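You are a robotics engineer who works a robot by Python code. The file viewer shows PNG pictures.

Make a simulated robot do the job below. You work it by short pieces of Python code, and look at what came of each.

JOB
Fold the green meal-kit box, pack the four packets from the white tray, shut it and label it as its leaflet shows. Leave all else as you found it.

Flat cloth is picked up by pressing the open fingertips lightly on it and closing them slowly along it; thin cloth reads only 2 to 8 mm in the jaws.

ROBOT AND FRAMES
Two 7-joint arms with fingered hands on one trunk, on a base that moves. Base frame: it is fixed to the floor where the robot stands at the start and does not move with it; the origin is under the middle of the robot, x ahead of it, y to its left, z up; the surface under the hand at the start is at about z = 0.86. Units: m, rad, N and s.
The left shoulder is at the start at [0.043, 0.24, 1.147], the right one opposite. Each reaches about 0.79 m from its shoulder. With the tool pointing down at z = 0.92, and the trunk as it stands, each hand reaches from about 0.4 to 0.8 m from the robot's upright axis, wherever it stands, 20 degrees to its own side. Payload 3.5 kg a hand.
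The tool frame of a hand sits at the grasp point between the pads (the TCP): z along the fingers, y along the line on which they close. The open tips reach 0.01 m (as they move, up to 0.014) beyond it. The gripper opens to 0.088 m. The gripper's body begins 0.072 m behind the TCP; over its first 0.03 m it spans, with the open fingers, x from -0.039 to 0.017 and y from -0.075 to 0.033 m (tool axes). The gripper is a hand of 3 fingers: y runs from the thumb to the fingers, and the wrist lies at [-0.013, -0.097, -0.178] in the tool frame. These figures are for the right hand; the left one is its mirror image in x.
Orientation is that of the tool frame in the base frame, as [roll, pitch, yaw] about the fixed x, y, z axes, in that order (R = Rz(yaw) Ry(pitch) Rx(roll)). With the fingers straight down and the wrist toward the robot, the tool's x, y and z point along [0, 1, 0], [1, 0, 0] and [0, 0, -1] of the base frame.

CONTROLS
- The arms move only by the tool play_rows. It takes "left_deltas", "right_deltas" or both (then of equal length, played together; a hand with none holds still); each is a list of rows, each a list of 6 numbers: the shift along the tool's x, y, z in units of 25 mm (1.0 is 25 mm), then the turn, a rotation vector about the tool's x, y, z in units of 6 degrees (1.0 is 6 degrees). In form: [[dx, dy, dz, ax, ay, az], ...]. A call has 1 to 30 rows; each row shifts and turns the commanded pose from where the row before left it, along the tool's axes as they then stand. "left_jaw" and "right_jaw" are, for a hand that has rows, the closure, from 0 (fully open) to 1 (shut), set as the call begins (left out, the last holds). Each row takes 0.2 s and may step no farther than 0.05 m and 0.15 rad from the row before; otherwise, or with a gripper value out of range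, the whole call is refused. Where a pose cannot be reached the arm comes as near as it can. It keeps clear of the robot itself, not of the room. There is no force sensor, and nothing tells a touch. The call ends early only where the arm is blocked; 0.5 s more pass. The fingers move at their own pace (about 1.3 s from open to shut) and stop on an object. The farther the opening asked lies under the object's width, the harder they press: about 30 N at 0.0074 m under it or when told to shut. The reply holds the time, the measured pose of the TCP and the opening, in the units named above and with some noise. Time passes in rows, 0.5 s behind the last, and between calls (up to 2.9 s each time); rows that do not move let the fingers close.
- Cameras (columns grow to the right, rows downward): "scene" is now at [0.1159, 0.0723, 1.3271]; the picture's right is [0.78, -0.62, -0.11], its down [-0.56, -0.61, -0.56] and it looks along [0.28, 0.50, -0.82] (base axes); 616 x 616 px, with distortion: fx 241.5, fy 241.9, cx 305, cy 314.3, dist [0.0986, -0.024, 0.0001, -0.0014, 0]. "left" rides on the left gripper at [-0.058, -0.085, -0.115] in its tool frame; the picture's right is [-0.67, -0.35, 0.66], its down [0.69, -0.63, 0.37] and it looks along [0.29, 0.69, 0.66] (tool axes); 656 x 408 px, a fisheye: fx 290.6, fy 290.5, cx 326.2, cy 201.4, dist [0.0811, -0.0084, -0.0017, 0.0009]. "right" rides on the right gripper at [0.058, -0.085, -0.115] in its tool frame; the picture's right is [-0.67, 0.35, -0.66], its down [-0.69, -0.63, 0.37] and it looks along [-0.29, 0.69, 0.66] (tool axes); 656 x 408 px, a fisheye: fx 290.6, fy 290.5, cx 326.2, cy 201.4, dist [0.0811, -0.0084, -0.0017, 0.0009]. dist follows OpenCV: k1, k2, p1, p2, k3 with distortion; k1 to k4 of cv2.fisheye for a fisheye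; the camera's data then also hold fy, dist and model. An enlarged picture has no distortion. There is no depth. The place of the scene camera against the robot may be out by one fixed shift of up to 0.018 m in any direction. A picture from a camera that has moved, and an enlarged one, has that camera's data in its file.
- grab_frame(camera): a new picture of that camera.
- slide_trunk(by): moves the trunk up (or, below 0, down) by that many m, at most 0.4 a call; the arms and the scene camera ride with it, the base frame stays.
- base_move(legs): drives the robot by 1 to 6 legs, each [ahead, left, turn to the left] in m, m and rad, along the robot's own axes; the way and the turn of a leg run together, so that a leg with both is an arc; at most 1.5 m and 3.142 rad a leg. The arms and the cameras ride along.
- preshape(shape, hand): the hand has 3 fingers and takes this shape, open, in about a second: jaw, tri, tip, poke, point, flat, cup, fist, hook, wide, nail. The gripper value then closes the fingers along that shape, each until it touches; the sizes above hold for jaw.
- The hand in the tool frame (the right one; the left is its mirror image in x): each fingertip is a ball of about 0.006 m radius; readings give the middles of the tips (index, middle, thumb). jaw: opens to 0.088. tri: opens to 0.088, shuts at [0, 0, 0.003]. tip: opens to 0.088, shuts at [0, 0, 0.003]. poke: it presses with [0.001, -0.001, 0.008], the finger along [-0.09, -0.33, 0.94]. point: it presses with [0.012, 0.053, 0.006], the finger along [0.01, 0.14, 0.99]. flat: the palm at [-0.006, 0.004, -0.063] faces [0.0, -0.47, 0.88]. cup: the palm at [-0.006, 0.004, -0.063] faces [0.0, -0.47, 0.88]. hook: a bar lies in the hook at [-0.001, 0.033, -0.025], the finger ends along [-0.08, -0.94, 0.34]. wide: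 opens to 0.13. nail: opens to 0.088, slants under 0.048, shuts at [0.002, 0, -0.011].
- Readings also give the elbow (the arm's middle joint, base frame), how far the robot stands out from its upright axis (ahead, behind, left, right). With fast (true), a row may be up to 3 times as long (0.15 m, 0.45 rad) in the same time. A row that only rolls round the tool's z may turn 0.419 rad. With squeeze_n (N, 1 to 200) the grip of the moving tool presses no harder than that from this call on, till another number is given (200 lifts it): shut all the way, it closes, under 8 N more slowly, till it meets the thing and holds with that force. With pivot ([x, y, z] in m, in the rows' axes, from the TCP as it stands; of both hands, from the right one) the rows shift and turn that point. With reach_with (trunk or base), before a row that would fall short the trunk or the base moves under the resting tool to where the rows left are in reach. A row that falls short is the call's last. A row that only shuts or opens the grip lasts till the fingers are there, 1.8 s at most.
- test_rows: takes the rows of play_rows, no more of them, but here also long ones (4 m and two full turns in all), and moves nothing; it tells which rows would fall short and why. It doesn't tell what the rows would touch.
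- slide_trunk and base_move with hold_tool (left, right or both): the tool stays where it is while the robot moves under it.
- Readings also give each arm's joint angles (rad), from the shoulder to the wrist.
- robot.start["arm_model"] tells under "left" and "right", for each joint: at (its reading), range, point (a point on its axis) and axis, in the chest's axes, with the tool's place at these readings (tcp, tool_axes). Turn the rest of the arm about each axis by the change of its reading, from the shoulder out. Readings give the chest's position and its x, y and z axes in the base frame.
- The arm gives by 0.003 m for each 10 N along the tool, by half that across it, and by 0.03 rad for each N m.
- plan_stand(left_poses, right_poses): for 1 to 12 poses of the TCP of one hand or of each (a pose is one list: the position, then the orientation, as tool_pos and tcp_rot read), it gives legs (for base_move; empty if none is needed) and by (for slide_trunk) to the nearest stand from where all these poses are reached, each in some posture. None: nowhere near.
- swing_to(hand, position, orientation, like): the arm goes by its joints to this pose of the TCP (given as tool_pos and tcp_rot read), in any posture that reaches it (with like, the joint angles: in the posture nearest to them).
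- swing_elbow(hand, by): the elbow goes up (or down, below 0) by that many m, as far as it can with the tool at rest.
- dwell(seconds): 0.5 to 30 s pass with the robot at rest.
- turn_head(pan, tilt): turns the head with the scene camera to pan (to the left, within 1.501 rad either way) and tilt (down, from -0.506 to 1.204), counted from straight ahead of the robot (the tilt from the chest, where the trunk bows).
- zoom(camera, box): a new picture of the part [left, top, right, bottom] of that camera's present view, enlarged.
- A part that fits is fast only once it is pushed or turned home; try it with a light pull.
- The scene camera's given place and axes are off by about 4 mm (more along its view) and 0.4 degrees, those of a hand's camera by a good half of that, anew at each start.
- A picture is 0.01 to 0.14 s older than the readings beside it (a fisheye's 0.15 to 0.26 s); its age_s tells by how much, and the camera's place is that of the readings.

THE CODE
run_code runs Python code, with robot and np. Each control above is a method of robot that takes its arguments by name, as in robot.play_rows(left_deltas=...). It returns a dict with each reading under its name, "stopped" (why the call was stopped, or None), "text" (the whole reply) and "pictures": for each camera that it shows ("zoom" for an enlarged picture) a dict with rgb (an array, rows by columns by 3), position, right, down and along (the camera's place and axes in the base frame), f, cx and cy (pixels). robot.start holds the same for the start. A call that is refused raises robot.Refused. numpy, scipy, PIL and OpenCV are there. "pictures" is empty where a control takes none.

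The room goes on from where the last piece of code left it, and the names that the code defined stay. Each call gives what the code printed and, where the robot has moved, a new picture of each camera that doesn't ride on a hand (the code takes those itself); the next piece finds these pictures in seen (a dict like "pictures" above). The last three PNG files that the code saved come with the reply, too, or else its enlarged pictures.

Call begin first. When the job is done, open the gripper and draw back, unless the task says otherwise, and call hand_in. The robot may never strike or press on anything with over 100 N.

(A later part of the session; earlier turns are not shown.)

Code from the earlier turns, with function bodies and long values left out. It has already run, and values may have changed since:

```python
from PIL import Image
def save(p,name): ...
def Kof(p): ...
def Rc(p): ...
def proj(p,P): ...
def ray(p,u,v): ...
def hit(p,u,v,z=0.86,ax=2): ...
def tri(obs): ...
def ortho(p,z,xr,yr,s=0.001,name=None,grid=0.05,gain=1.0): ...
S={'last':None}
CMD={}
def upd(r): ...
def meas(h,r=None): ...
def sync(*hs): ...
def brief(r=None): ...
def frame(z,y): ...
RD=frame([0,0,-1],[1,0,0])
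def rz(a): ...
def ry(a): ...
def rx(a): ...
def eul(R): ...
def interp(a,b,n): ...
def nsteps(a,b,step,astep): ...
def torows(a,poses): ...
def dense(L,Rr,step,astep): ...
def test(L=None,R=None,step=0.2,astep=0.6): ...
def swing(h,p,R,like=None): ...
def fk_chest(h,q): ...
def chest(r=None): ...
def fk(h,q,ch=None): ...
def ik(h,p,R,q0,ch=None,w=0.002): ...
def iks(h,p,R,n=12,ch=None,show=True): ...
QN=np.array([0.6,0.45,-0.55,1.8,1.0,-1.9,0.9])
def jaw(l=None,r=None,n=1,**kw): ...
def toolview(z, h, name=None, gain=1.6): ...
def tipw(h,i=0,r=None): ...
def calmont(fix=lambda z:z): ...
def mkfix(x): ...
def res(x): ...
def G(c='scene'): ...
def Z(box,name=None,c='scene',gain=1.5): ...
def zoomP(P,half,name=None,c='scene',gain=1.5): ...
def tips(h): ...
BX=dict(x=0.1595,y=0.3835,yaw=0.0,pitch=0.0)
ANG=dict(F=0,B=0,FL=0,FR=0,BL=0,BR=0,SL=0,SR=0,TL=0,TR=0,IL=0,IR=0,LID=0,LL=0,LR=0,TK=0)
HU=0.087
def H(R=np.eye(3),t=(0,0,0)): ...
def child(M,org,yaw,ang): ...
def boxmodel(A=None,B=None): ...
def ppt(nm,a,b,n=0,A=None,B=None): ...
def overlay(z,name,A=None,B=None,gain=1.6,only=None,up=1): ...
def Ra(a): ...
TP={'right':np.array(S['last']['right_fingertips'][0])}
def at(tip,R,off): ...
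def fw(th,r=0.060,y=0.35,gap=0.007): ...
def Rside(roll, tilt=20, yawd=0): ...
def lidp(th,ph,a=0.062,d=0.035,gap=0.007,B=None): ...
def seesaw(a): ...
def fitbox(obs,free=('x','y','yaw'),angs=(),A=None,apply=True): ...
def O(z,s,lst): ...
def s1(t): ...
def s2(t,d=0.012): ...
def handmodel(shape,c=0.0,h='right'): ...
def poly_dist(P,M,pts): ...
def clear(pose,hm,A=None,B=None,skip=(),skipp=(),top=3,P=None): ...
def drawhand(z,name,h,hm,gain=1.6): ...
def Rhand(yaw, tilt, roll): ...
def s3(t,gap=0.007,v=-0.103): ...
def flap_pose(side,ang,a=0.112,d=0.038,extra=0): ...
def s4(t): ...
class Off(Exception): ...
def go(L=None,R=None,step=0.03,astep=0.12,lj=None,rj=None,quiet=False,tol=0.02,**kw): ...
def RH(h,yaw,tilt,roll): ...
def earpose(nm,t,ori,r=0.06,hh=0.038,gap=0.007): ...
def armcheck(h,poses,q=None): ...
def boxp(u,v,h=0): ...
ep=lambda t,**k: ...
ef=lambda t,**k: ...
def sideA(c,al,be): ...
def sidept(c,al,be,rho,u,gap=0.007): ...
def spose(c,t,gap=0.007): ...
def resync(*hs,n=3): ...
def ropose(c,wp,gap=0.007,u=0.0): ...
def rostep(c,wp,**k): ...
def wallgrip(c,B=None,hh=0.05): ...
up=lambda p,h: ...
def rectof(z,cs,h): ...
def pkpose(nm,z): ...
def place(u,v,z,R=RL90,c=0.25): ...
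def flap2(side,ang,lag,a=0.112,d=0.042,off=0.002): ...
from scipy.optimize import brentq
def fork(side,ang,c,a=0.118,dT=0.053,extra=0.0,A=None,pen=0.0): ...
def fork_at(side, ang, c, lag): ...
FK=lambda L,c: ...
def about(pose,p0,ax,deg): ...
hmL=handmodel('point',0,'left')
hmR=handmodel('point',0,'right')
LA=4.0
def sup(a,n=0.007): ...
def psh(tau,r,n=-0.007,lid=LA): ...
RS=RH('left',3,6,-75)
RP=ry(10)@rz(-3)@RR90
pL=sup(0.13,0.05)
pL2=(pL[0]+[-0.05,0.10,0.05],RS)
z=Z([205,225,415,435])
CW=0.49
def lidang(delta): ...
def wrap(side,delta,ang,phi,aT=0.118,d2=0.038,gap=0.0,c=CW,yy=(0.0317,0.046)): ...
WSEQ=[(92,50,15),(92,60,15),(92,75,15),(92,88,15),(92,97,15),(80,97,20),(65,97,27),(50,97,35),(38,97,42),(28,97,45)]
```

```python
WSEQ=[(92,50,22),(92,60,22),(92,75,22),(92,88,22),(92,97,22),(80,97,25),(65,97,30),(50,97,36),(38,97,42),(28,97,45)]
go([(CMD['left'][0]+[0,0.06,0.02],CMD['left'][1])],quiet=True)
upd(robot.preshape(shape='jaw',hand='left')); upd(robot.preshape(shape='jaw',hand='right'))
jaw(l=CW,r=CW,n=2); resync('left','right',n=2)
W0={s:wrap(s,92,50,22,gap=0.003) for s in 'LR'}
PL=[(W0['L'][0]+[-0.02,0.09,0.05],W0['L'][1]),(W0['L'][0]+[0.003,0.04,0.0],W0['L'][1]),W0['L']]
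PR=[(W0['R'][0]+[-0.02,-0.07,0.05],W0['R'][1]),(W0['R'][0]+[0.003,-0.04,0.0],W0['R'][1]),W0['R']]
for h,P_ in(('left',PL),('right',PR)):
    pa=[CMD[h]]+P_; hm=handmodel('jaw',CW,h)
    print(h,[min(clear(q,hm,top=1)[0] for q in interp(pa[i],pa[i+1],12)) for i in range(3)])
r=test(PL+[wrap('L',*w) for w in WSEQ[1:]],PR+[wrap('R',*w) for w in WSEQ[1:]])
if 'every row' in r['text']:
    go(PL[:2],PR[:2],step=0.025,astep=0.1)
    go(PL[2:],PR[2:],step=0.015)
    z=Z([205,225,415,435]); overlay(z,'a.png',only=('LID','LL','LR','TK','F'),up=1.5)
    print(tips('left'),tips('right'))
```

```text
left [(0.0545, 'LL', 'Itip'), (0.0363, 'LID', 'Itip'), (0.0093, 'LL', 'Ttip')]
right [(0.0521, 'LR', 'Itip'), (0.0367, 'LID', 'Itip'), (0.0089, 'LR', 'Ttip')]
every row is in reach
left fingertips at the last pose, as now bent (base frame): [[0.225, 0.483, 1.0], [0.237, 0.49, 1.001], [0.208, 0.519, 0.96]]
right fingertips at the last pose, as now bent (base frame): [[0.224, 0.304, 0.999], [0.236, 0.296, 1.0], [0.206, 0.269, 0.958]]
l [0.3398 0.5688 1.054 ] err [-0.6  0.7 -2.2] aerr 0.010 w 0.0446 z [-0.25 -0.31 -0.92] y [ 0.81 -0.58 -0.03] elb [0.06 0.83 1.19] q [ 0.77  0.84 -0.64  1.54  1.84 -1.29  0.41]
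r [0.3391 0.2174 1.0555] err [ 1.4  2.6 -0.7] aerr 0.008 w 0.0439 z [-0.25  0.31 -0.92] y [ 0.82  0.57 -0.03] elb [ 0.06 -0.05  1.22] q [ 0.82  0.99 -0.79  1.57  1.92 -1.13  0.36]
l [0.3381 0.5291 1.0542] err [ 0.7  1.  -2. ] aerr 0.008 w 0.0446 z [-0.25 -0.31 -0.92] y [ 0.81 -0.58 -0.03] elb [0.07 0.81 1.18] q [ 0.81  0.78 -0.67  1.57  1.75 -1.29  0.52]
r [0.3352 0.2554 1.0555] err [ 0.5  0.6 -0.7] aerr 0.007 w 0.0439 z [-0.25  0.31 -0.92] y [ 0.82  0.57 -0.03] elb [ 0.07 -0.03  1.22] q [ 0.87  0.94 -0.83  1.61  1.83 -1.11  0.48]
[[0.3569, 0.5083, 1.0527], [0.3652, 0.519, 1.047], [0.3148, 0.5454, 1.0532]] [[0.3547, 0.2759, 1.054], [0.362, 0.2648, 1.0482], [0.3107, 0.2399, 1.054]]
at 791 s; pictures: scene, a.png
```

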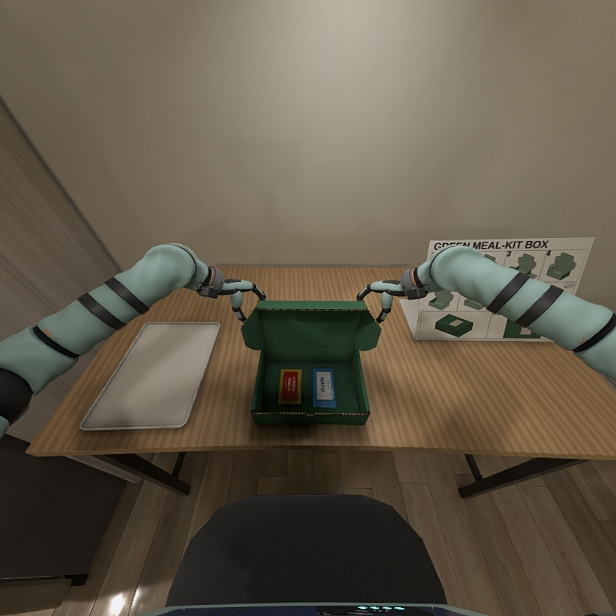

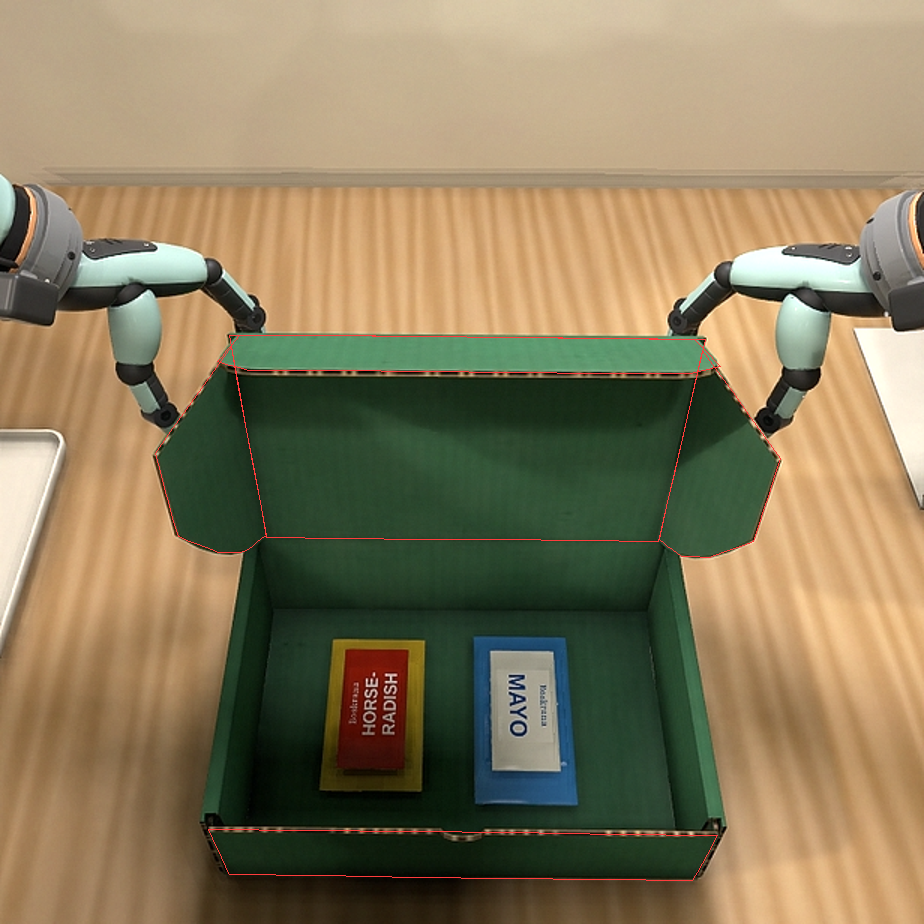

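```python
go([wrap('L',*w) for w in WSEQ[1:6]],[wrap('R',*w) for w in WSEQ[1:6]],step=0.008,astep=0.08)
z=Z([205,235,415,445]); overlay(z,'a.png',A={'LID':lidang(80),'LL':95,'LR':95},only=('LID','LL','LR','TK','F'),up=1.5)
print(tips('left'),tips('right'))
```

```text
l [0.2963 0.5022 1.0533] err [0.9 1.1 0.7] aerr 0.005 w 0.0454 z [-0.08 -0.35 -0.93] y [ 0.8  -0.58  0.14] elb [0.03 0.83 1.16] q [ 0.64  0.81 -0.64  1.87  1.46 -1.11  0.6 ]
r [0.2934 0.2834 1.0542] err [0.1 0.8 1.6] aerr 0.006 w 0.0453 z [-0.08  0.35 -0.93] y [0.81 0.56 0.15] elb [ 0.04 -0.06  1.2 ] q [ 0.71  0.99 -0.8   1.91  1.47 -0.9   0.62]
[[0.315, 0.4815, 1.0562], [0.3242, 0.4918, 1.0516], [0.2722, 0.5169, 1.0468]] [[0.3128, 0.3038, 1.0572], [0.321, 0.2931, 1.0524], [0.2697, 0.268, 1.0476]]
at 793 s; pictures: scene, a.png
```

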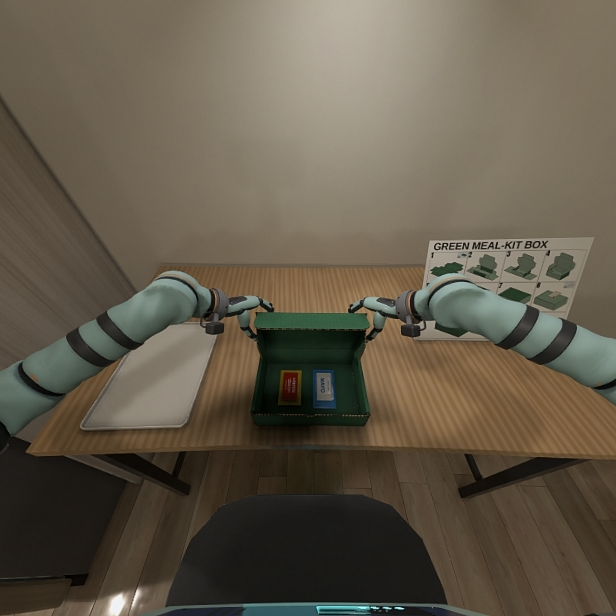

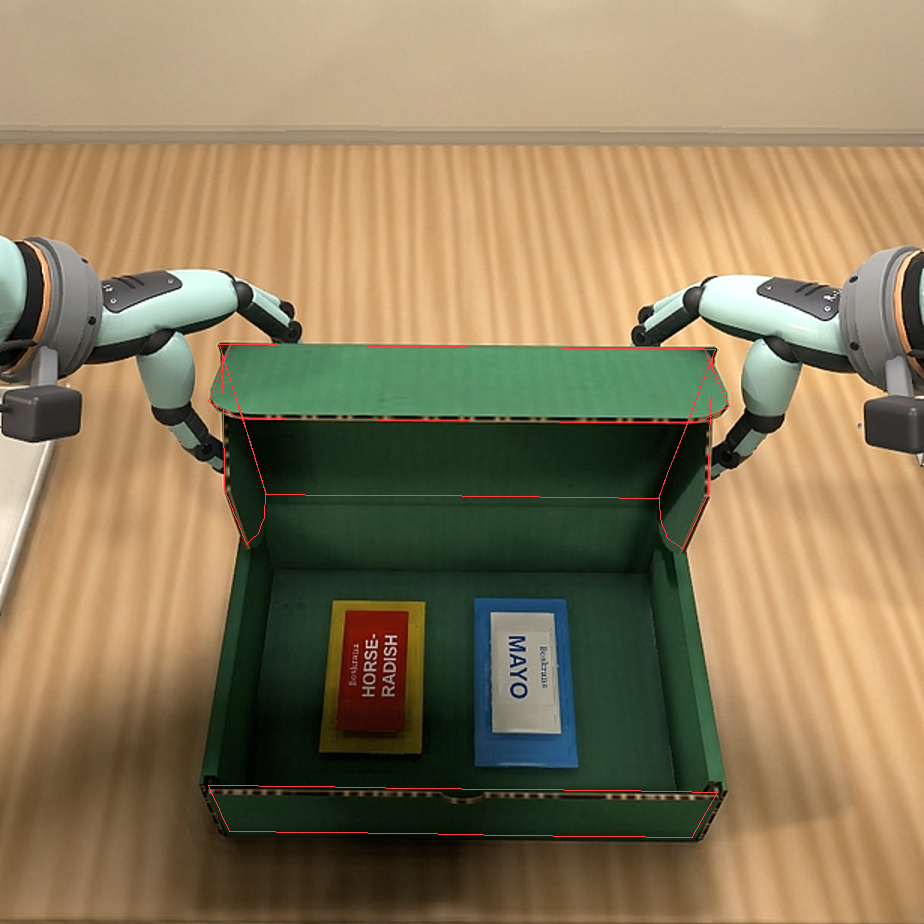

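```python
BX['x']=0.2345; ANG['B']=88.0
sq=[(73,97,27,0.1155),(65,97,30,0.1135),(55,97,34,0.112)]
go([wrap('L',*w) for w in sq],[wrap('R',*w) for w in sq],step=0.008,astep=0.08)
z=Z([205,245,415,455]); overlay(z,'a.png',A={'LID':lidang(55),'LL':94,'LR':94},only=('LID','LL','LR','TK','F'),up=1.5)
Image.fromarray(np.hstack([np.clip(G(c)['rgb']*1.5,0,255).astype(np.uint8) for c in('left','right')])).save('h.png')
```

```text
l [0.2507 0.5042 1.0234] err [0.4 2.5 0.4] aerr 0.002 w 0.0456 z [ 0.21 -0.46 -0.86] y [ 0.67 -0.58  0.47] elb [-0.06  0.84  1.1 ] q [ 0.26  0.79 -0.55  2.05  1.15 -0.68  0.21]
r [0.2495 0.2846 1.0214] err [ 1.3  1.8 -1.6] aerr 0.007 w 0.0462 z [ 0.22  0.46 -0.86] y [0.68 0.56 0.47] elb [-0.04 -0.07  1.15] q [ 0.34  0.99 -0.71  2.07  1.   -0.46  0.39]
at 796 s; pictures: scene, a.png, h.png
```

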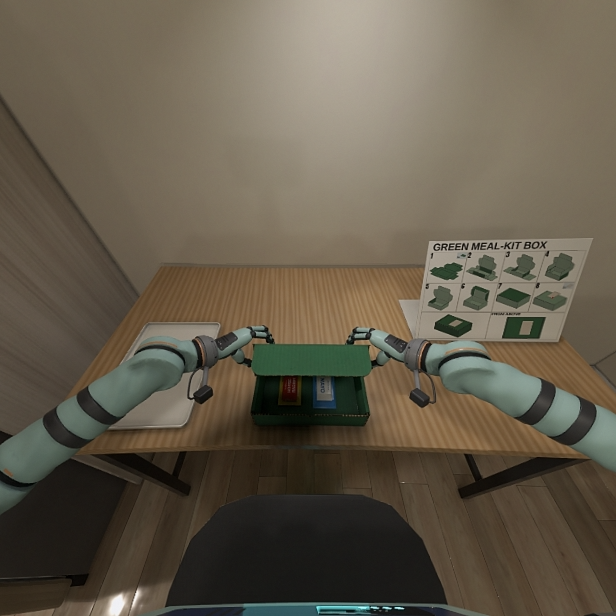

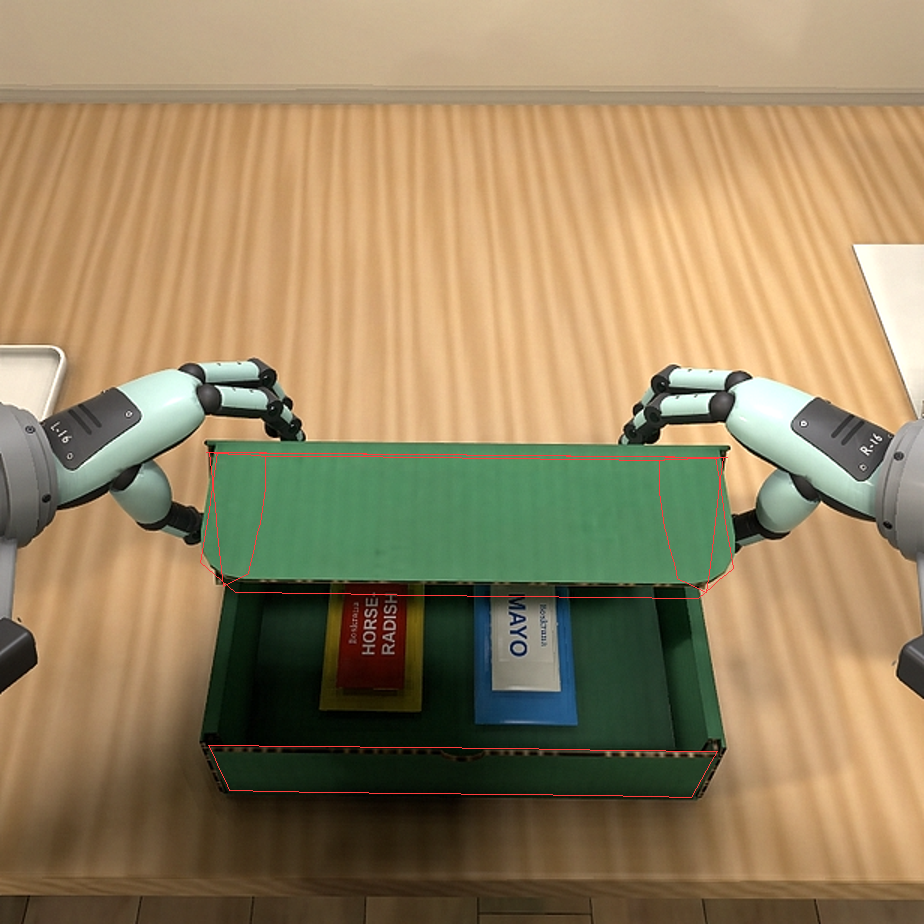

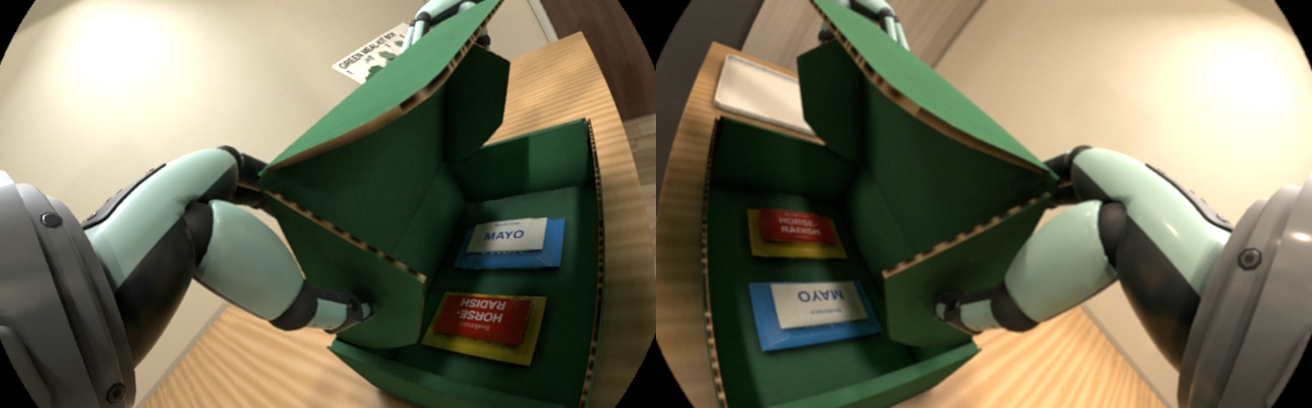

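```python
def HC(name='h.png',gain=1.5): Image.fromarray(np.hstack([np.clip(G(c)['rgb']*gain,0,255).astype(np.uint8) for c in('left','right')])).save(name)
sq=[(47,97,38,0.112),(40,97,41,0.112)]
go([wrap('L',*w) for w in sq],[wrap('R',*w) for w in sq],step=0.008,astep=0.08)
HC('h0.png')
e=[np.linalg.norm(meas(h)[0]-CMD[h][0]) for h in('left','right')]
if max(e)<0.005:
    sq=[(34,96,43,0.113),(28,95,45,0.114)]
    go([wrap('L',*w) for w in sq],[wrap('R',*w) for w in sq],step=0.008,astep=0.08)
z=Z([205,275,415,485]); overlay(z,'a.png',A={'LID':lidang(29),'LL':94,'LR':94},only=('LID','TK','F'),up=1.5)
HC()
```

```text
l [0.2318 0.5044 1.0017] err [1.1 2.4 1.1] aerr 0.005 w 0.045 z [ 0.33 -0.55 -0.77] y [ 0.52 -0.57  0.63] elb [-0.07  0.86  1.12] q [ 0.23  0.9  -0.73  2.    1.36 -0.21 -0.38]
r [0.2287 0.2839 0.9989] err [ 0.1  1.  -1.7] aerr 0.005 w 0.0452 z [ 0.34  0.54 -0.77] y [0.54 0.56 0.63] elb [-0.07 -0.08  1.15] q [ 0.27  1.02 -0.83  2.03  0.88 -0.07  0.1 ]
l [0.2175 0.5046 0.9789] err [-0.4  1.  -1.6] aerr 0.007 w 0.0446 z [ 0.43 -0.59 -0.68] y [ 0.38 -0.57  0.73] elb [-0.02  0.88  1.18] q [ 0.53  1.07 -1.28  1.93  1.09  0.44 -0.44]
r [0.2165 0.2849 0.9806] err [0.7 3.3 0.1] aerr 0.004 w 0.0442 z [ 0.44  0.58 -0.69] y [0.39 0.56 0.73] elb [-0.06 -0.08  1.14] q [ 0.28  1.03 -0.97  1.94  0.69  0.26 -0.05]
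at 798 s; pictures: scene, h0.png, a.png, h.png
```

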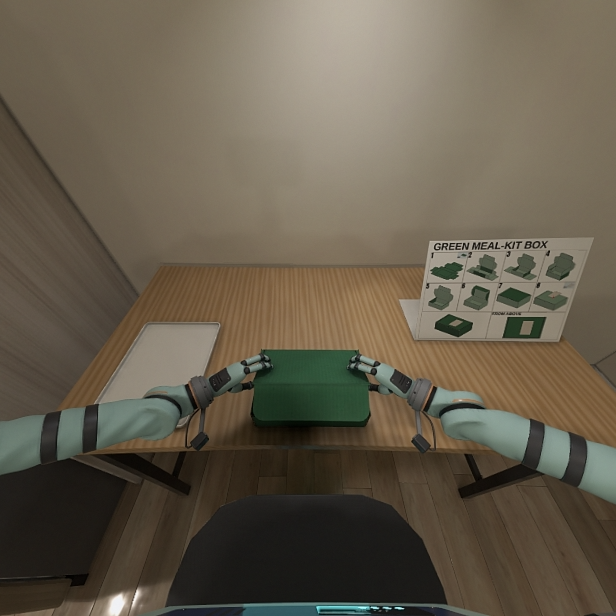

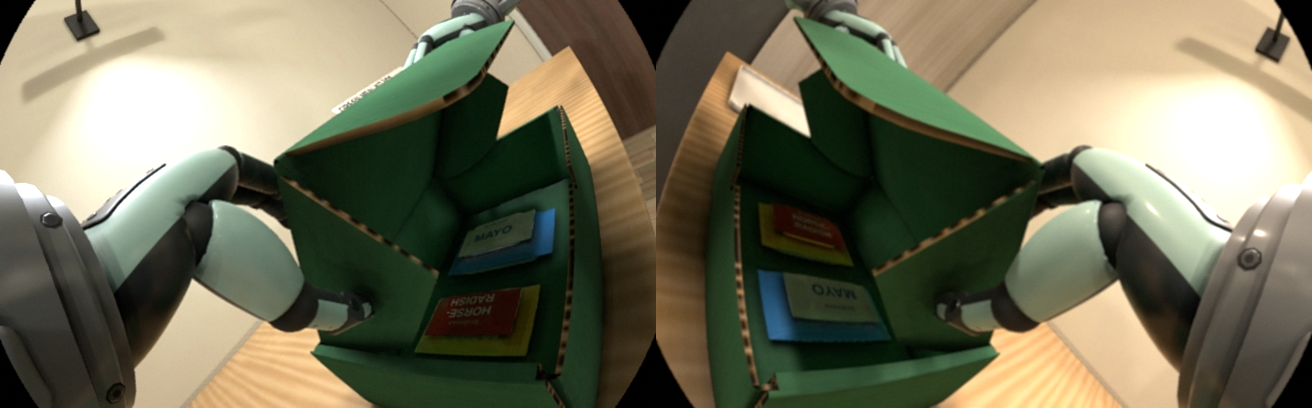

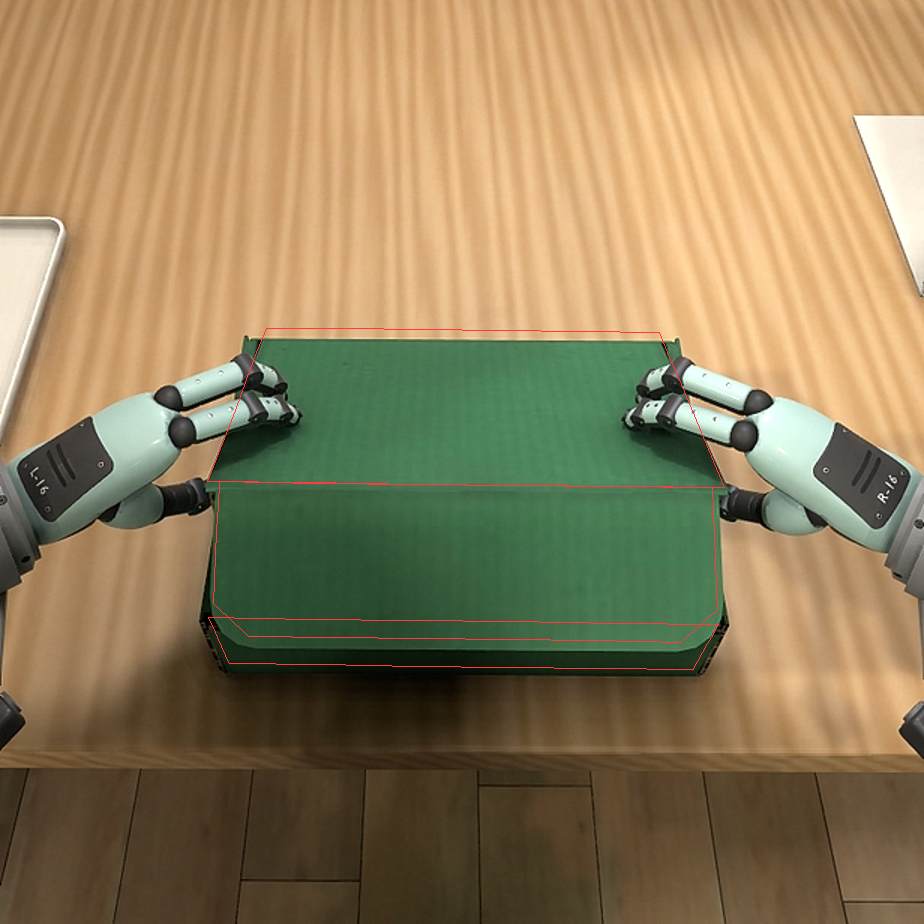

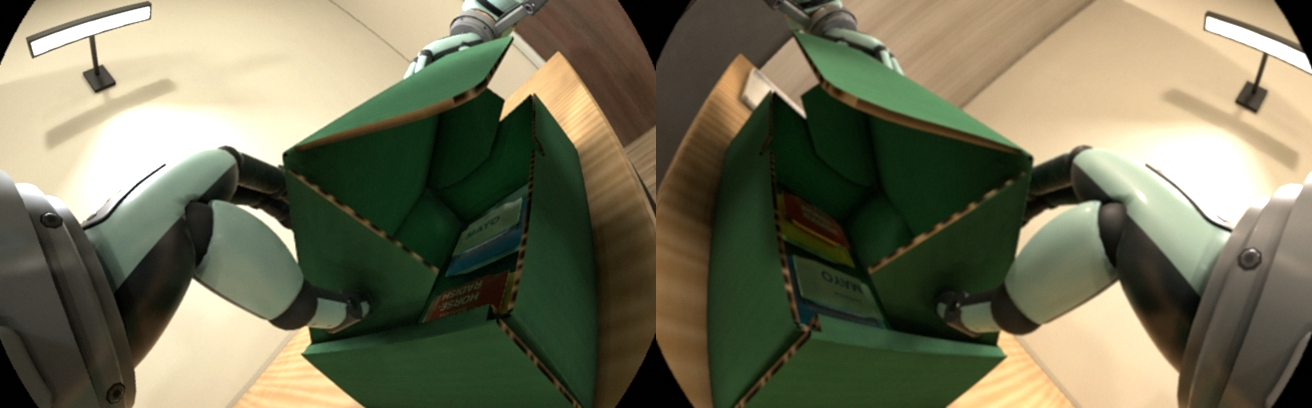

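```python
A_,B_=fitbox(O(z,1.5,[('F',0,-0.130,230,670),('F',0,0.130,695,675),('LID',0,0.1225,259,339),('LID',0,-0.1225,665,342),('TK',0.069,0.1,256,646),('TK',0.069,-0.1,682,650),('LID',0.169,0.1225,206,485),('LID',0.169,-0.1225,724,490)]),angs=('B','LID','TK'),A={'LID':lidang(29)})
ANG.update(LL=90,LR=90); print('delta',180-ANG['B']-ANG['LID'])
M=boxmodel()['LID'][0]
for h in('left','right'): print(h,[np.round(M[:3,:3].T@(np.array(t)-M[:3,3]),4).tolist() for t in tips(h)])
hmJ=handmodel('jaw',CW,'left'); it=CMD['left'][0]+CMD['left'][1]@hmJ[0][hmJ[2].index('Itip')]
for dg in(-30,30):
    ps=about(CMD['left'],it,M[:3,0],dg); W=ps[0]+hmJ[0]@ps[1].T
    print(dg,np.round(ps[1][:,1],2),np.round(ps[1][:,2],2),{n:np.round(M[:3,:3].T@(W[hmJ[2].index(n)]-M[:3,3]),4).tolist() for n in('Itip','Mtip','Ttip')},clear(ps,hmJ))
```

```text
{'x': 0.2307, 'y': 0.3922, 'yaw': -0.262} {'B': 90.3, 'LID': 59.1, 'TK': 64.7} res mm [ 0.   0.4 -0.1 -0.4  3.4 -0.  -2.9 -0.3 -3.7 -1.5  1.2 -1.8 -0.1  2.1
  2.2  1.5]
delta 30.536905686955983
left [[0.1099, 0.0906, -0.0051], [0.1003, 0.1001, -0.0113], [0.1049, 0.1265, 0.0393]]
right [[0.1108, -0.086, -0.0058], [0.1009, -0.0954, -0.0122], [0.1062, -0.123, 0.0376]]
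-30 [ 0.18 -0.9   0.39] [ 0.31 -0.32 -0.9 ] {'Itip': [0.1105, 0.0914, -0.0056], 'Mtip': [0.1007, 0.0951, -0.0149], 'Ttip': [0.1058, 0.1434, 0.0143]} [(-0.0014, 'LID', 'Itip'), (0.0139, 'LL', 'Ttip'), (0.0348, 'TK', 'I')]
30 [ 0.47 -0.08  0.88] [ 0.6  -0.69 -0.39] {'Itip': [0.1105, 0.0914, -0.0056], 'Mtip': [0.1007, 0.1013, -0.007], 'Ttip': [0.1058, 0.1001, 0.0494]} [(-0.0092, 'LL', 'thumb'), (-0.0014, 'LID', 'Itip'), (0.0089, 'IL', 'thumb')]
at 798 s; pictures: none, as the robot has not moved
```

```python
D0=30.5
Lp=[about(CMD['left'],it,M[:3,0],-35*k/4) for k in range(1,5)]
Rp=[(CMD['right'][0]+[0.002,-0.012,0.006],CMD['right'][1]),(CMD['right'][0]+[0.0,-0.05,0.04],CMD['right'][1]),(CMD['right'][0]+[-0.02,-0.08,0.07],CMD['right'][1]),(CMD['right'][0]+[-0.03,-0.09,0.08],CMD['right'][1])]
go(Lp,Rp,step=0.02,astep=0.08)
upd(robot.preshape(shape='point',hand='right')); resync('right',n=2)
RT=RH('right',25,35,-85)
def tpush(delta,tau,r=0.054,n=-0.007,v=-0.002): return at(ppt('TK',r,v,n,{'LID':lidang(delta),'TK':tau}),RT,TP['right'])
for d,t in((D0,64),(D0,85),(D0,104),(26,104),(22,102)):
    ps=tpush(d,t); print(d,t,np.round(ps[0]+RT@TP['right'],3),clear(ps,hmR,{'LID':lidang(d),'TK':t},skip=('Itip',),top=2),clear(ps,hmR,{'LID':lidang(d),'TK':t},skipp=('TK',),top=1))
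PR=[(tpush(D0,64,n=-0.03)[0]+[0,-0.1,0.02],RT),tpush(D0,64,n=-0.025),tpush(D0,64,n=-0.011)]
pa=[CMD['right']]+PR
print([min(clear(q,hmR,top=1)[0] for q in interp(pa[i],pa[i+1],12)) for i in range(3)])
armcheck('right',PR+[tpush(D0,104)])
test(R=PR+[tpush(D0,104),tpush(22,102)])
z=Z([205,275,415,485]); overlay(z,'a.png',only=('LID','TK','F'),up=1.5)
```

```text
l [0.2264 0.5113 0.9937] err [0.9 0.5 0.5] aerr 0.009 w 0.0447 z [ 0.3  -0.28 -0.91] y [ 0.14 -0.94  0.33] elb [0.05 0.87 1.28] q [ 1.09  1.16 -1.63  2.02  1.2  -0.05 -0.27]
r [0.1858 0.192  1.0588] err [ 0.   0.4 -1.7] aerr 0.004 w 0.0443 z [ 0.44  0.58 -0.69] y [0.39 0.56 0.73] elb [-0.1  -0.13  1.27] q [ 0.21  1.49 -0.9   2.16  0.7   0.49  0.05]
30.5 64 [0.123 0.391 0.999] [(0.0101, 'TK', 'thumb'), (0.0288, 'LID', 'M')] [(0.0288, 'LID', 'M')]
30.5 85 [0.135 0.391 0.983] [(0.0058, 'TK', 'M'), (0.0189, 'LID', 'M')] [(0.0189, 'LID', 'M')]
30.5 104 [0.15  0.391 0.973] [(-0.0046, 'TK', 'M'), (0.0147, 'LID', 'M')] [(0.0147, 'LID', 'M')]
26 104 [0.147 0.391 0.96 ] [(-0.0071, 'TK', 'M'), (0.0145, 'LID', 'M')] [(0.0145, 'LID', 'M')]
22 102 [0.144 0.391 0.948] [(-0.0078, 'TK', 'M'), (0.0132, 'F', 'I')] [(0.0058, 'F', 'Itip')]
[(0.0386, 'TK', 'Itip'), (0.0174, 'TK', 'Itip'), (0.0034, 'TK', 'Itip')]
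[0.136 0.243 1.044] e 0.0000 q [ 0.43  1.49 -1.12  2.44  0.27 -0.04 -0.4 ] elb [-0.07 -0.13  1.28] wr [0.047 0.095 1.149]
[0.139 0.343 1.02 ] e 0.0000 q [ 0.5   1.07 -1.19  2.39  0.32 -0.47 -0.33] elb [-0.02 -0.08  1.17] wr [0.05  0.195 1.125]
[0.147 0.343 1.008] e 0.0000 q [ 0.5   1.05 -1.2   2.34  0.31 -0.43 -0.35] elb [-0.02 -0.08  1.17] wr [0.057 0.195 1.114]
[0.176 0.343 0.979] e 0.0000 q [ 0.55  1.   -1.24  2.18  0.29 -0.31 -0.39] elb [-0.   -0.07  1.16] wr [0.086 0.195 1.084]
every row is in reach
right fingertips at the last pose, as now bent (base frame): [[0.145, 0.39, 0.949], [0.142, 0.323, 0.989], [0.136, 0.357, 0.958]]
at 803 s; pictures: scene, a.png
```

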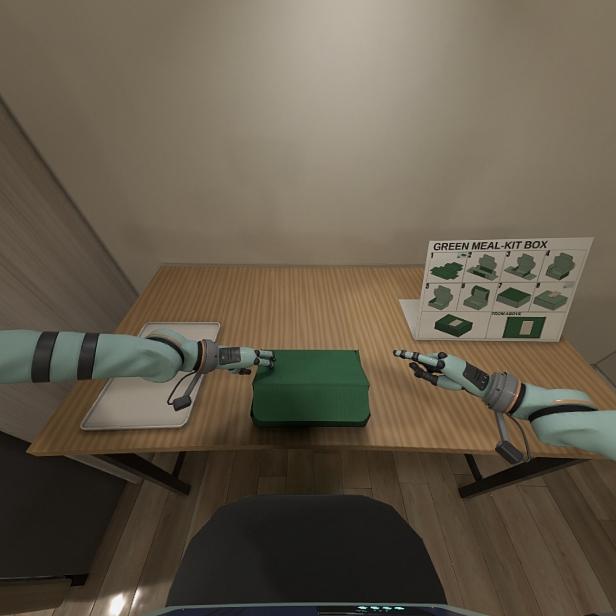

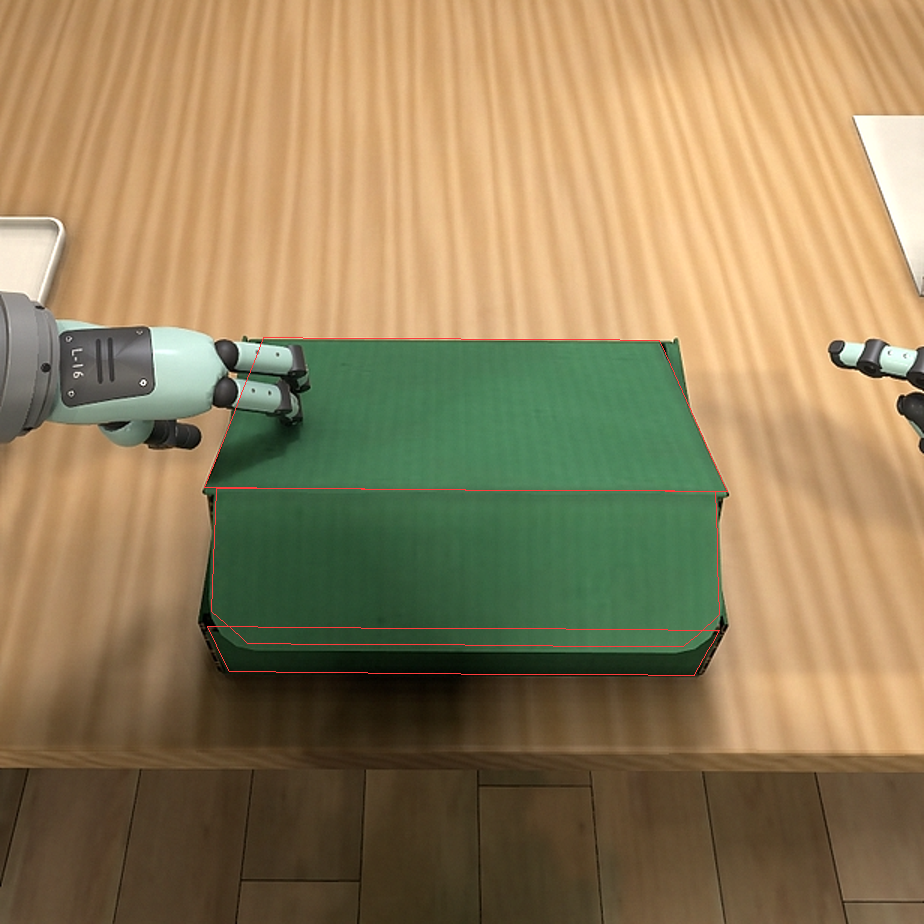

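```python
for yaw,tilt,roll in[(10,15,-85),(10,20,-70),(5,20,-85),(15,10,-85),(15,15,-60),(10,25,-55),(5,25,-70)]:
    RT=RH('right',yaw,tilt,roll); o=[]
    for d,t in((D0,64),(D0,104),(26,104),(22,102)):
        ps=tpush(d,t); o.append(clear(ps,hmR,{'LID':lidang(d),'TK':t},skip=('Itip',),top=1)[0])
    q,e=ik('right',*tpush(D0,64,n=-0.025),S['last']['right_joint angles'])
    print(yaw,tilt,roll,o,'e %.3f'%e,np.round(q,2))
```

```text
10 15 -85 [(0.0091, 'TK', 'I'), (0.0119, 'TK', 'I'), (0.0118, 'TK', 'I'), (0.0104, 'F', 'I')] e 0.000 [-0.17  0.74 -0.85  2.37 -0.28 -0.37 -0.57]
10 20 -70 [(0.0086, 'TK', 'Ttip'), (0.012, 'TK', 'I'), (0.012, 'TK', 'I'), (0.0101, 'F', 'I')] e 0.000 [-0.33  0.61 -0.74  2.3  -0.19 -0.17 -0.62]
5 20 -85 [(0.0103, 'TK', 'I'), (0.0126, 'TK', 'I'), (0.0125, 'TK', 'I'), (0.0117, 'F', 'I')] e 0.000 [-0.16  0.71 -0.9   2.42 -0.27 -0.58 -0.43]
15 10 -85 [(0.0056, 'TK', 'thumb'), (0.011, 'TK', 'I'), (0.011, 'TK', 'I'), (0.0076, 'F', 'thumb')] e 0.000 [-0.17  0.76 -0.82  2.31 -0.25 -0.16 -0.72]
15 15 -60 [(0.0037, 'TK', 'M'), (0.0109, 'TK', 'M'), (0.0088, 'F', 'thumb'), (0.0053, 'F', 'M')] e 0.000 [-0.33  0.59 -0.72  2.15 -0.02  0.19 -0.88]
10 25 -55 [(0.0087, 'TK', 'I'), (0.0124, 'TK', 'I'), (0.0124, 'TK', 'I'), (0.01, 'F', 'I')] e 0.000 [-0.45  0.48 -0.69  2.24 -0.08 -0.04 -0.67]
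5 25 -70 [(0.01, 'TK', 'I'), (0.0127, 'TK', 'I'), (0.0126, 'TK', 'I'), (0.0113, 'F', 'I')] e 0.000 [-0.35  0.57 -0.77  2.35 -0.26 -0.36 -0.46]
at 803 s; pictures: none, as the robot has not moved
```

```python
RT=RH('right',10,20,-70)
PR=[(tpush(D0,64,n=-0.03)[0]+[0.0,-0.13,0.015],RT),tpush(D0,64,n=-0.025),tpush(D0,64,n=-0.011)]
pa=[CMD['right']]+PR
print([min(clear(q,hmR,top=1)[0] for q in interp(pa[i],pa[i+1],12)) for i in range(3)])
r=test(R=PR+[tpush(D0,104),tpush(22,102)])
if 'every row' in r['text']:
    go(R=PR[:2],step=0.02,astep=0.08)
    go(R=PR[2:]+[tpush(D0,t) for t in(70,80,90)],step=0.006)
    z=Z([205,275,415,485]); overlay(z,'a.png',A={'TK':90},only=('LID','TK','F'),up=1.5); HC()
```

```text
[(0.0377, 'TK', 'Itip'), (0.0174, 'TK', 'Itip'), (0.0034, 'TK', 'Itip')]
every row is in reach
right fingertips at the last pose, as now bent (base frame): [[0.144, 0.391, 0.949], [0.11, 0.321, 0.964], [0.123, 0.362, 0.946]]
l [0.2263 0.5131 0.9936] err [0.8 2.3 0.4] aerr 0.010 w 0.045 z [ 0.3  -0.28 -0.91] y [ 0.14 -0.94  0.33] elb [0.05 0.87 1.28] q [ 1.09  1.16 -1.63  2.02  1.2  -0.05 -0.27]
r [0.1202 0.3371 1.0096] err [ 0.9 -0.   2.2] aerr 0.004 w 0.0001 z [ 0.93  0.16 -0.34] y [-0.05  0.95  0.32] elb [-0.25  0.02  1.06] q [-0.38  0.56 -0.68  2.3   0.34 -0.17 -1.18]
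l [0.226  0.5128 0.9932] err [ 0.5  2.  -0. ] aerr 0.009 w 0.045 z [ 0.3  -0.28 -0.91] y [ 0.14 -0.94  0.33] elb [0.05 0.87 1.28] q [ 1.09  1.16 -1.63  2.02  1.2  -0.05 -0.27]
r [0.1462 0.3377 0.9731] err [ 1.6  0.7 -0.2] aerr 0.006 w 0.0805 z [ 0.93  0.16 -0.34] y [-0.05  0.95  0.32] elb [-0.22  0.02  1.05] q [-0.28  0.56 -0.7   2.14  0.33 -0.05 -1.17]
at 811 s; pictures: scene, a.png, h.png
```

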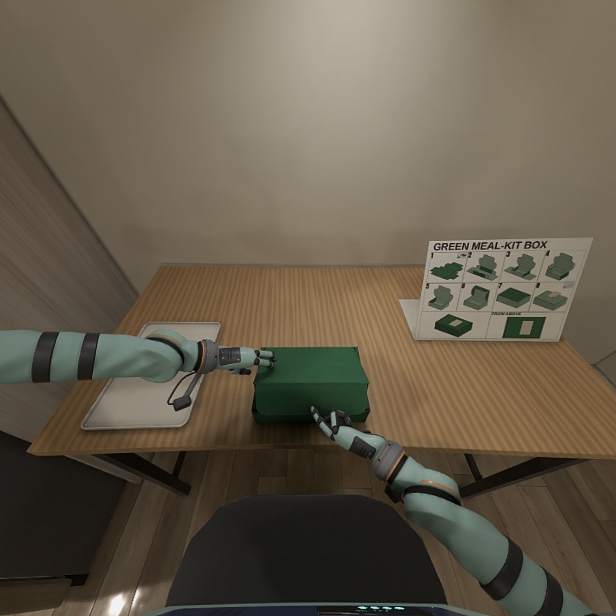

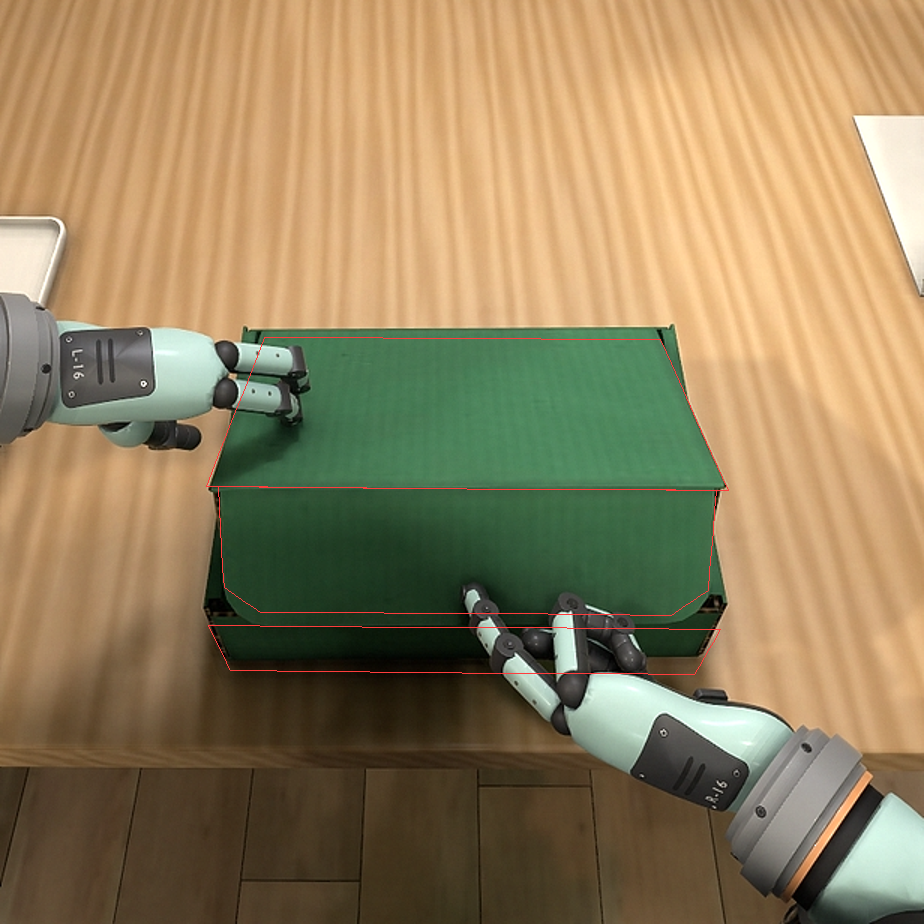

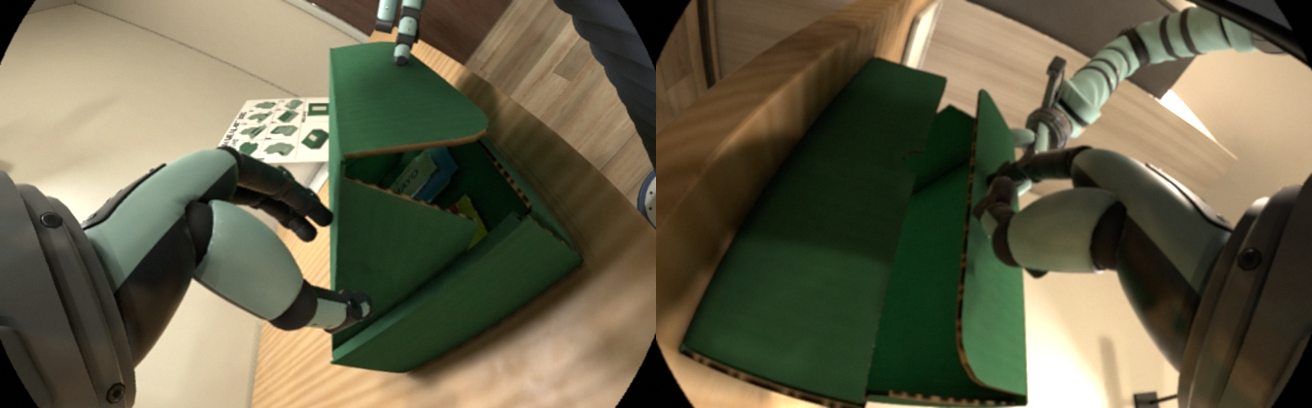

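```python
A_,B_=fitbox(O(z,1.5,[('F',0,-0.130,231,656),('F',0,0.130,696,655),('LID',0,0.1225,258,329),('LID',0,-0.1225,661,327),('TK',0.069,0.1,266,625),('LID',0.169,0.1225,209,488),('LID',0.169,-0.1225,724,487)]),angs=('B','LID','TK'),A={'TK':80})
D1=180-ANG['B']-ANG['LID']; print('delta',D1)
T1=ANG['TK']
go(R=[tpush(D1,T1-8),tpush(D1,64,n=-0.012),tpush(D1,64,n=-0.022)],step=0.008)
ANG['TK']=64
z=Z([205,275,415,485]); overlay(z,'a.png',only=('LID','TK','F'),up=1.5)
RT2=RH('right',25,40,-70)
def rtop(delta,n,a=0.15,v=-0.04): return at(ppt('LID',a,v,n,{'LID':lidang(delta)}),RT2,TP['right'])
PR=[at(ppt('TK',0.015,-0.03,-0.03),RT,TP['right']),rtop(D1,-0.03,a=0.18),rtop(D1,-0.018),rtop(D1,-0.007)]
pa=[CMD['right']]+PR
print([min(clear(q,hmR,top=1)[0] for q in interp(pa[i],pa[i+1],12)) for i in range(4)])
test(R=PR)
```

```text
{'x': 0.2392, 'y': 0.3924, 'yaw': 0.5144} {'B': 90.5, 'LID': 61.6, 'TK': 78.2} res mm [ 1.8  0.8 -1.5 -0.3  3.8  0.4 -3.2  0.5 -2.2 -0.6  1.   0.8  0.3 -0.1]
delta 27.8709199156836
l [0.2261 0.5129 0.9933] err [0.6 2.1 0.1] aerr 0.009 w 0.0451 z [ 0.3  -0.28 -0.91] y [ 0.14 -0.94  0.33] elb [0.05 0.87 1.28] q [ 1.09  1.16 -1.63  2.02  1.2  -0.05 -0.27]
r [0.1278 0.3346 0.9973] err [ 1.7 -1.1  1.8] aerr 0.003 w 0.0001 z [ 0.93  0.16 -0.34] y [-0.04  0.95  0.32] elb [-0.24  0.02  1.06] q [-0.35  0.57 -0.69  2.25  0.32 -0.13 -1.16]
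[(0.0145, 'TK', 'Itip'), (0.018, 'LID', 'Itip'), (0.0066, 'LID', 'thumb'), (-0.0044, 'LID', 'thumb')]
every row is in reach
right fingertips at the last pose, as now bent (base frame): [[0.197, 0.351, 1.014], [0.19, 0.28, 1.044], [0.185, 0.319, 1.02]]
at 812 s; pictures: scene, a.png
```

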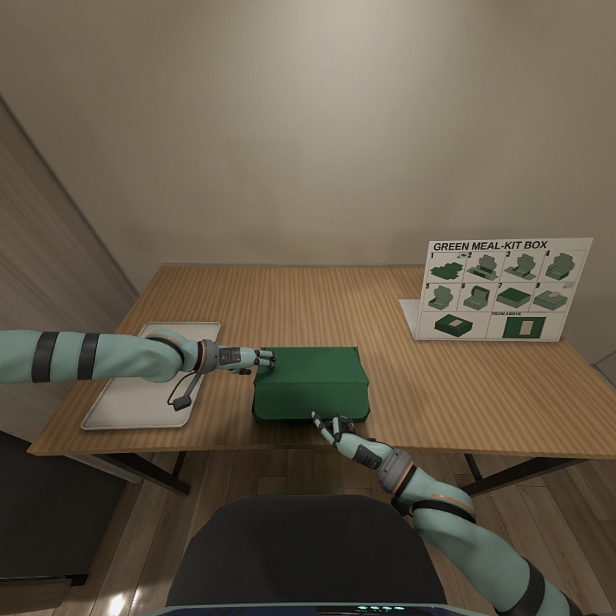

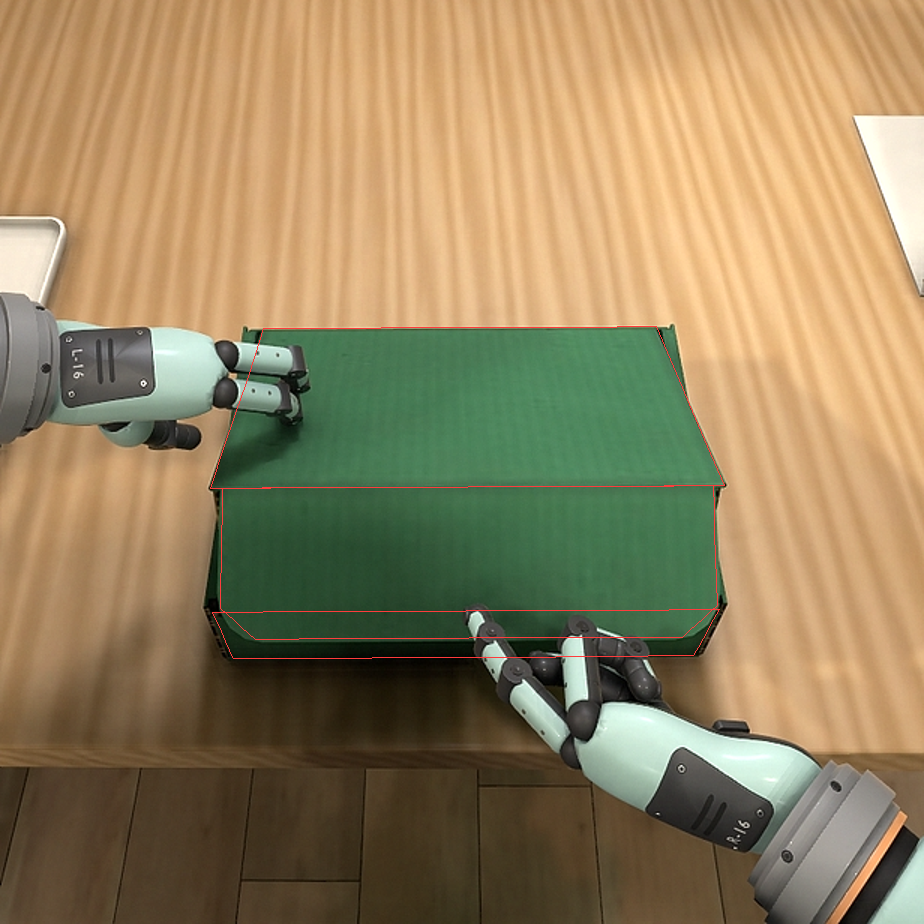

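```python
RT2=RH('right',30,62,-60)
PR=[at(ppt('TK',0.015,-0.03,-0.03),RT,TP['right']),rtop(D1,-0.03,a=0.18),rtop(D1,-0.018),rtop(D1,-0.0068)]
pa=[CMD['right']]+PR
print([min(clear(q,hmR,top=1)[0] for q in interp(pa[i],pa[i+1],12)) for i in range(4)],clear(PR[-1],hmR,skip=('Itip',)))
CB=0.12
def bstop(delta,psi=25,hh=0.060,v=0.03,gap=0.0,c=CB,lift=0.0):
    A={'LID':lidang(delta)}; P=boxmodel(A); MB=P['B'][0]; ML=P['LID'][0]
    C,rad,nms=handmodel('jaw',c,'left'); F=np.isin(nms,['Itip','Mtip']); k=nms.index('Ttip')
    def mk(th):
        R=rz(BX['yaw'])@ry(th)@RD@ry(psi_s*psi); W=C@R.T
        i=np.where(F)[0][np.argmax(W[F]@MB[:3,2])]
        return (MB@np.array([hh,v,-0.007-gap,1]))[:3]-W[i],R,W
    def f(th):
        p,R,W=mk(th); return (p+W[k]-ML[:3,3])@ML[:3,2]+0.007+lift
    th=brentq(f,0,70); p,R,W=mk(th); return (p,R),th,ML[:3,:3].T@(p+W[k]-ML[:3,3])
psi_s=1
if (RD@ry(25))[1,2]>0: psi_s=-1
hmB=handmodel('jaw',CB,'left')
for d in(D1,22,17,10):
    ps,th,t=bstop(d); print(round(d,1),round(th,1),np.round(t,3),np.round(ps[0],3),np.round(ps[1][:,2],2),clear(ps,hmB,{'LID':lidang(d)},skip=('Itip','Mtip','Ttip')))
armcheck('left',[bstop(d)[0] for d in(D1,17)],QN)
```

```text
[(0.0145, 'TK', 'Itip'), (0.018, 'LID', 'Itip'), (0.0101, 'LID', 'Itip'), (-0.0011, 'LID', 'Itip')] [(0.0039, 'LID', 'thumb'), (0.004, 'TK', 'thumb'), (0.0156, 'LR', 'thumb')]
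27.9 35.1 [ 0.074  0.022 -0.007] [0.3   0.416 0.953] [-0.52 -0.43 -0.74] [(0.0086, 'LID', 'thumb'), (0.0102, 'B', 'I'), (0.0604, 'table', 'M')]
22 30.0 [ 0.075  0.022 -0.007] [0.297 0.416 0.95 ] [-0.45 -0.43 -0.78] [(0.0086, 'LID', 'thumb'), (0.0089, 'B', 'I'), (0.0616, 'table', 'M')]
17 25.7 [ 0.076  0.022 -0.007] [0.295 0.416 0.947] [-0.39 -0.43 -0.82] [(0.0077, 'B', 'I'), (0.0077, 'LID', 'I'), (0.0626, 'table', 'M')]
10 19.5 [ 0.077  0.022 -0.007] [0.293 0.416 0.943] [-0.3  -0.43 -0.85] [(0.0059, 'B', 'I'), (0.0059, 'LID', 'I'), (0.0638, 'table', 'M')]
[0.3   0.416 0.953] e 0.0000 q [ 0.69  0.13 -0.41  1.29  1.27 -1.9   1.47] elb [0.06 0.64 1.09] wr [0.309 0.503 1.136]
[0.295 0.416 0.947] e 0.0000 q [ 0.59  0.16 -0.46  1.45  1.11 -1.77  1.42] elb [0.04 0.66 1.07] wr [0.275 0.502 1.13 ]
at 812 s; pictures: none, as the robot has not moved
```

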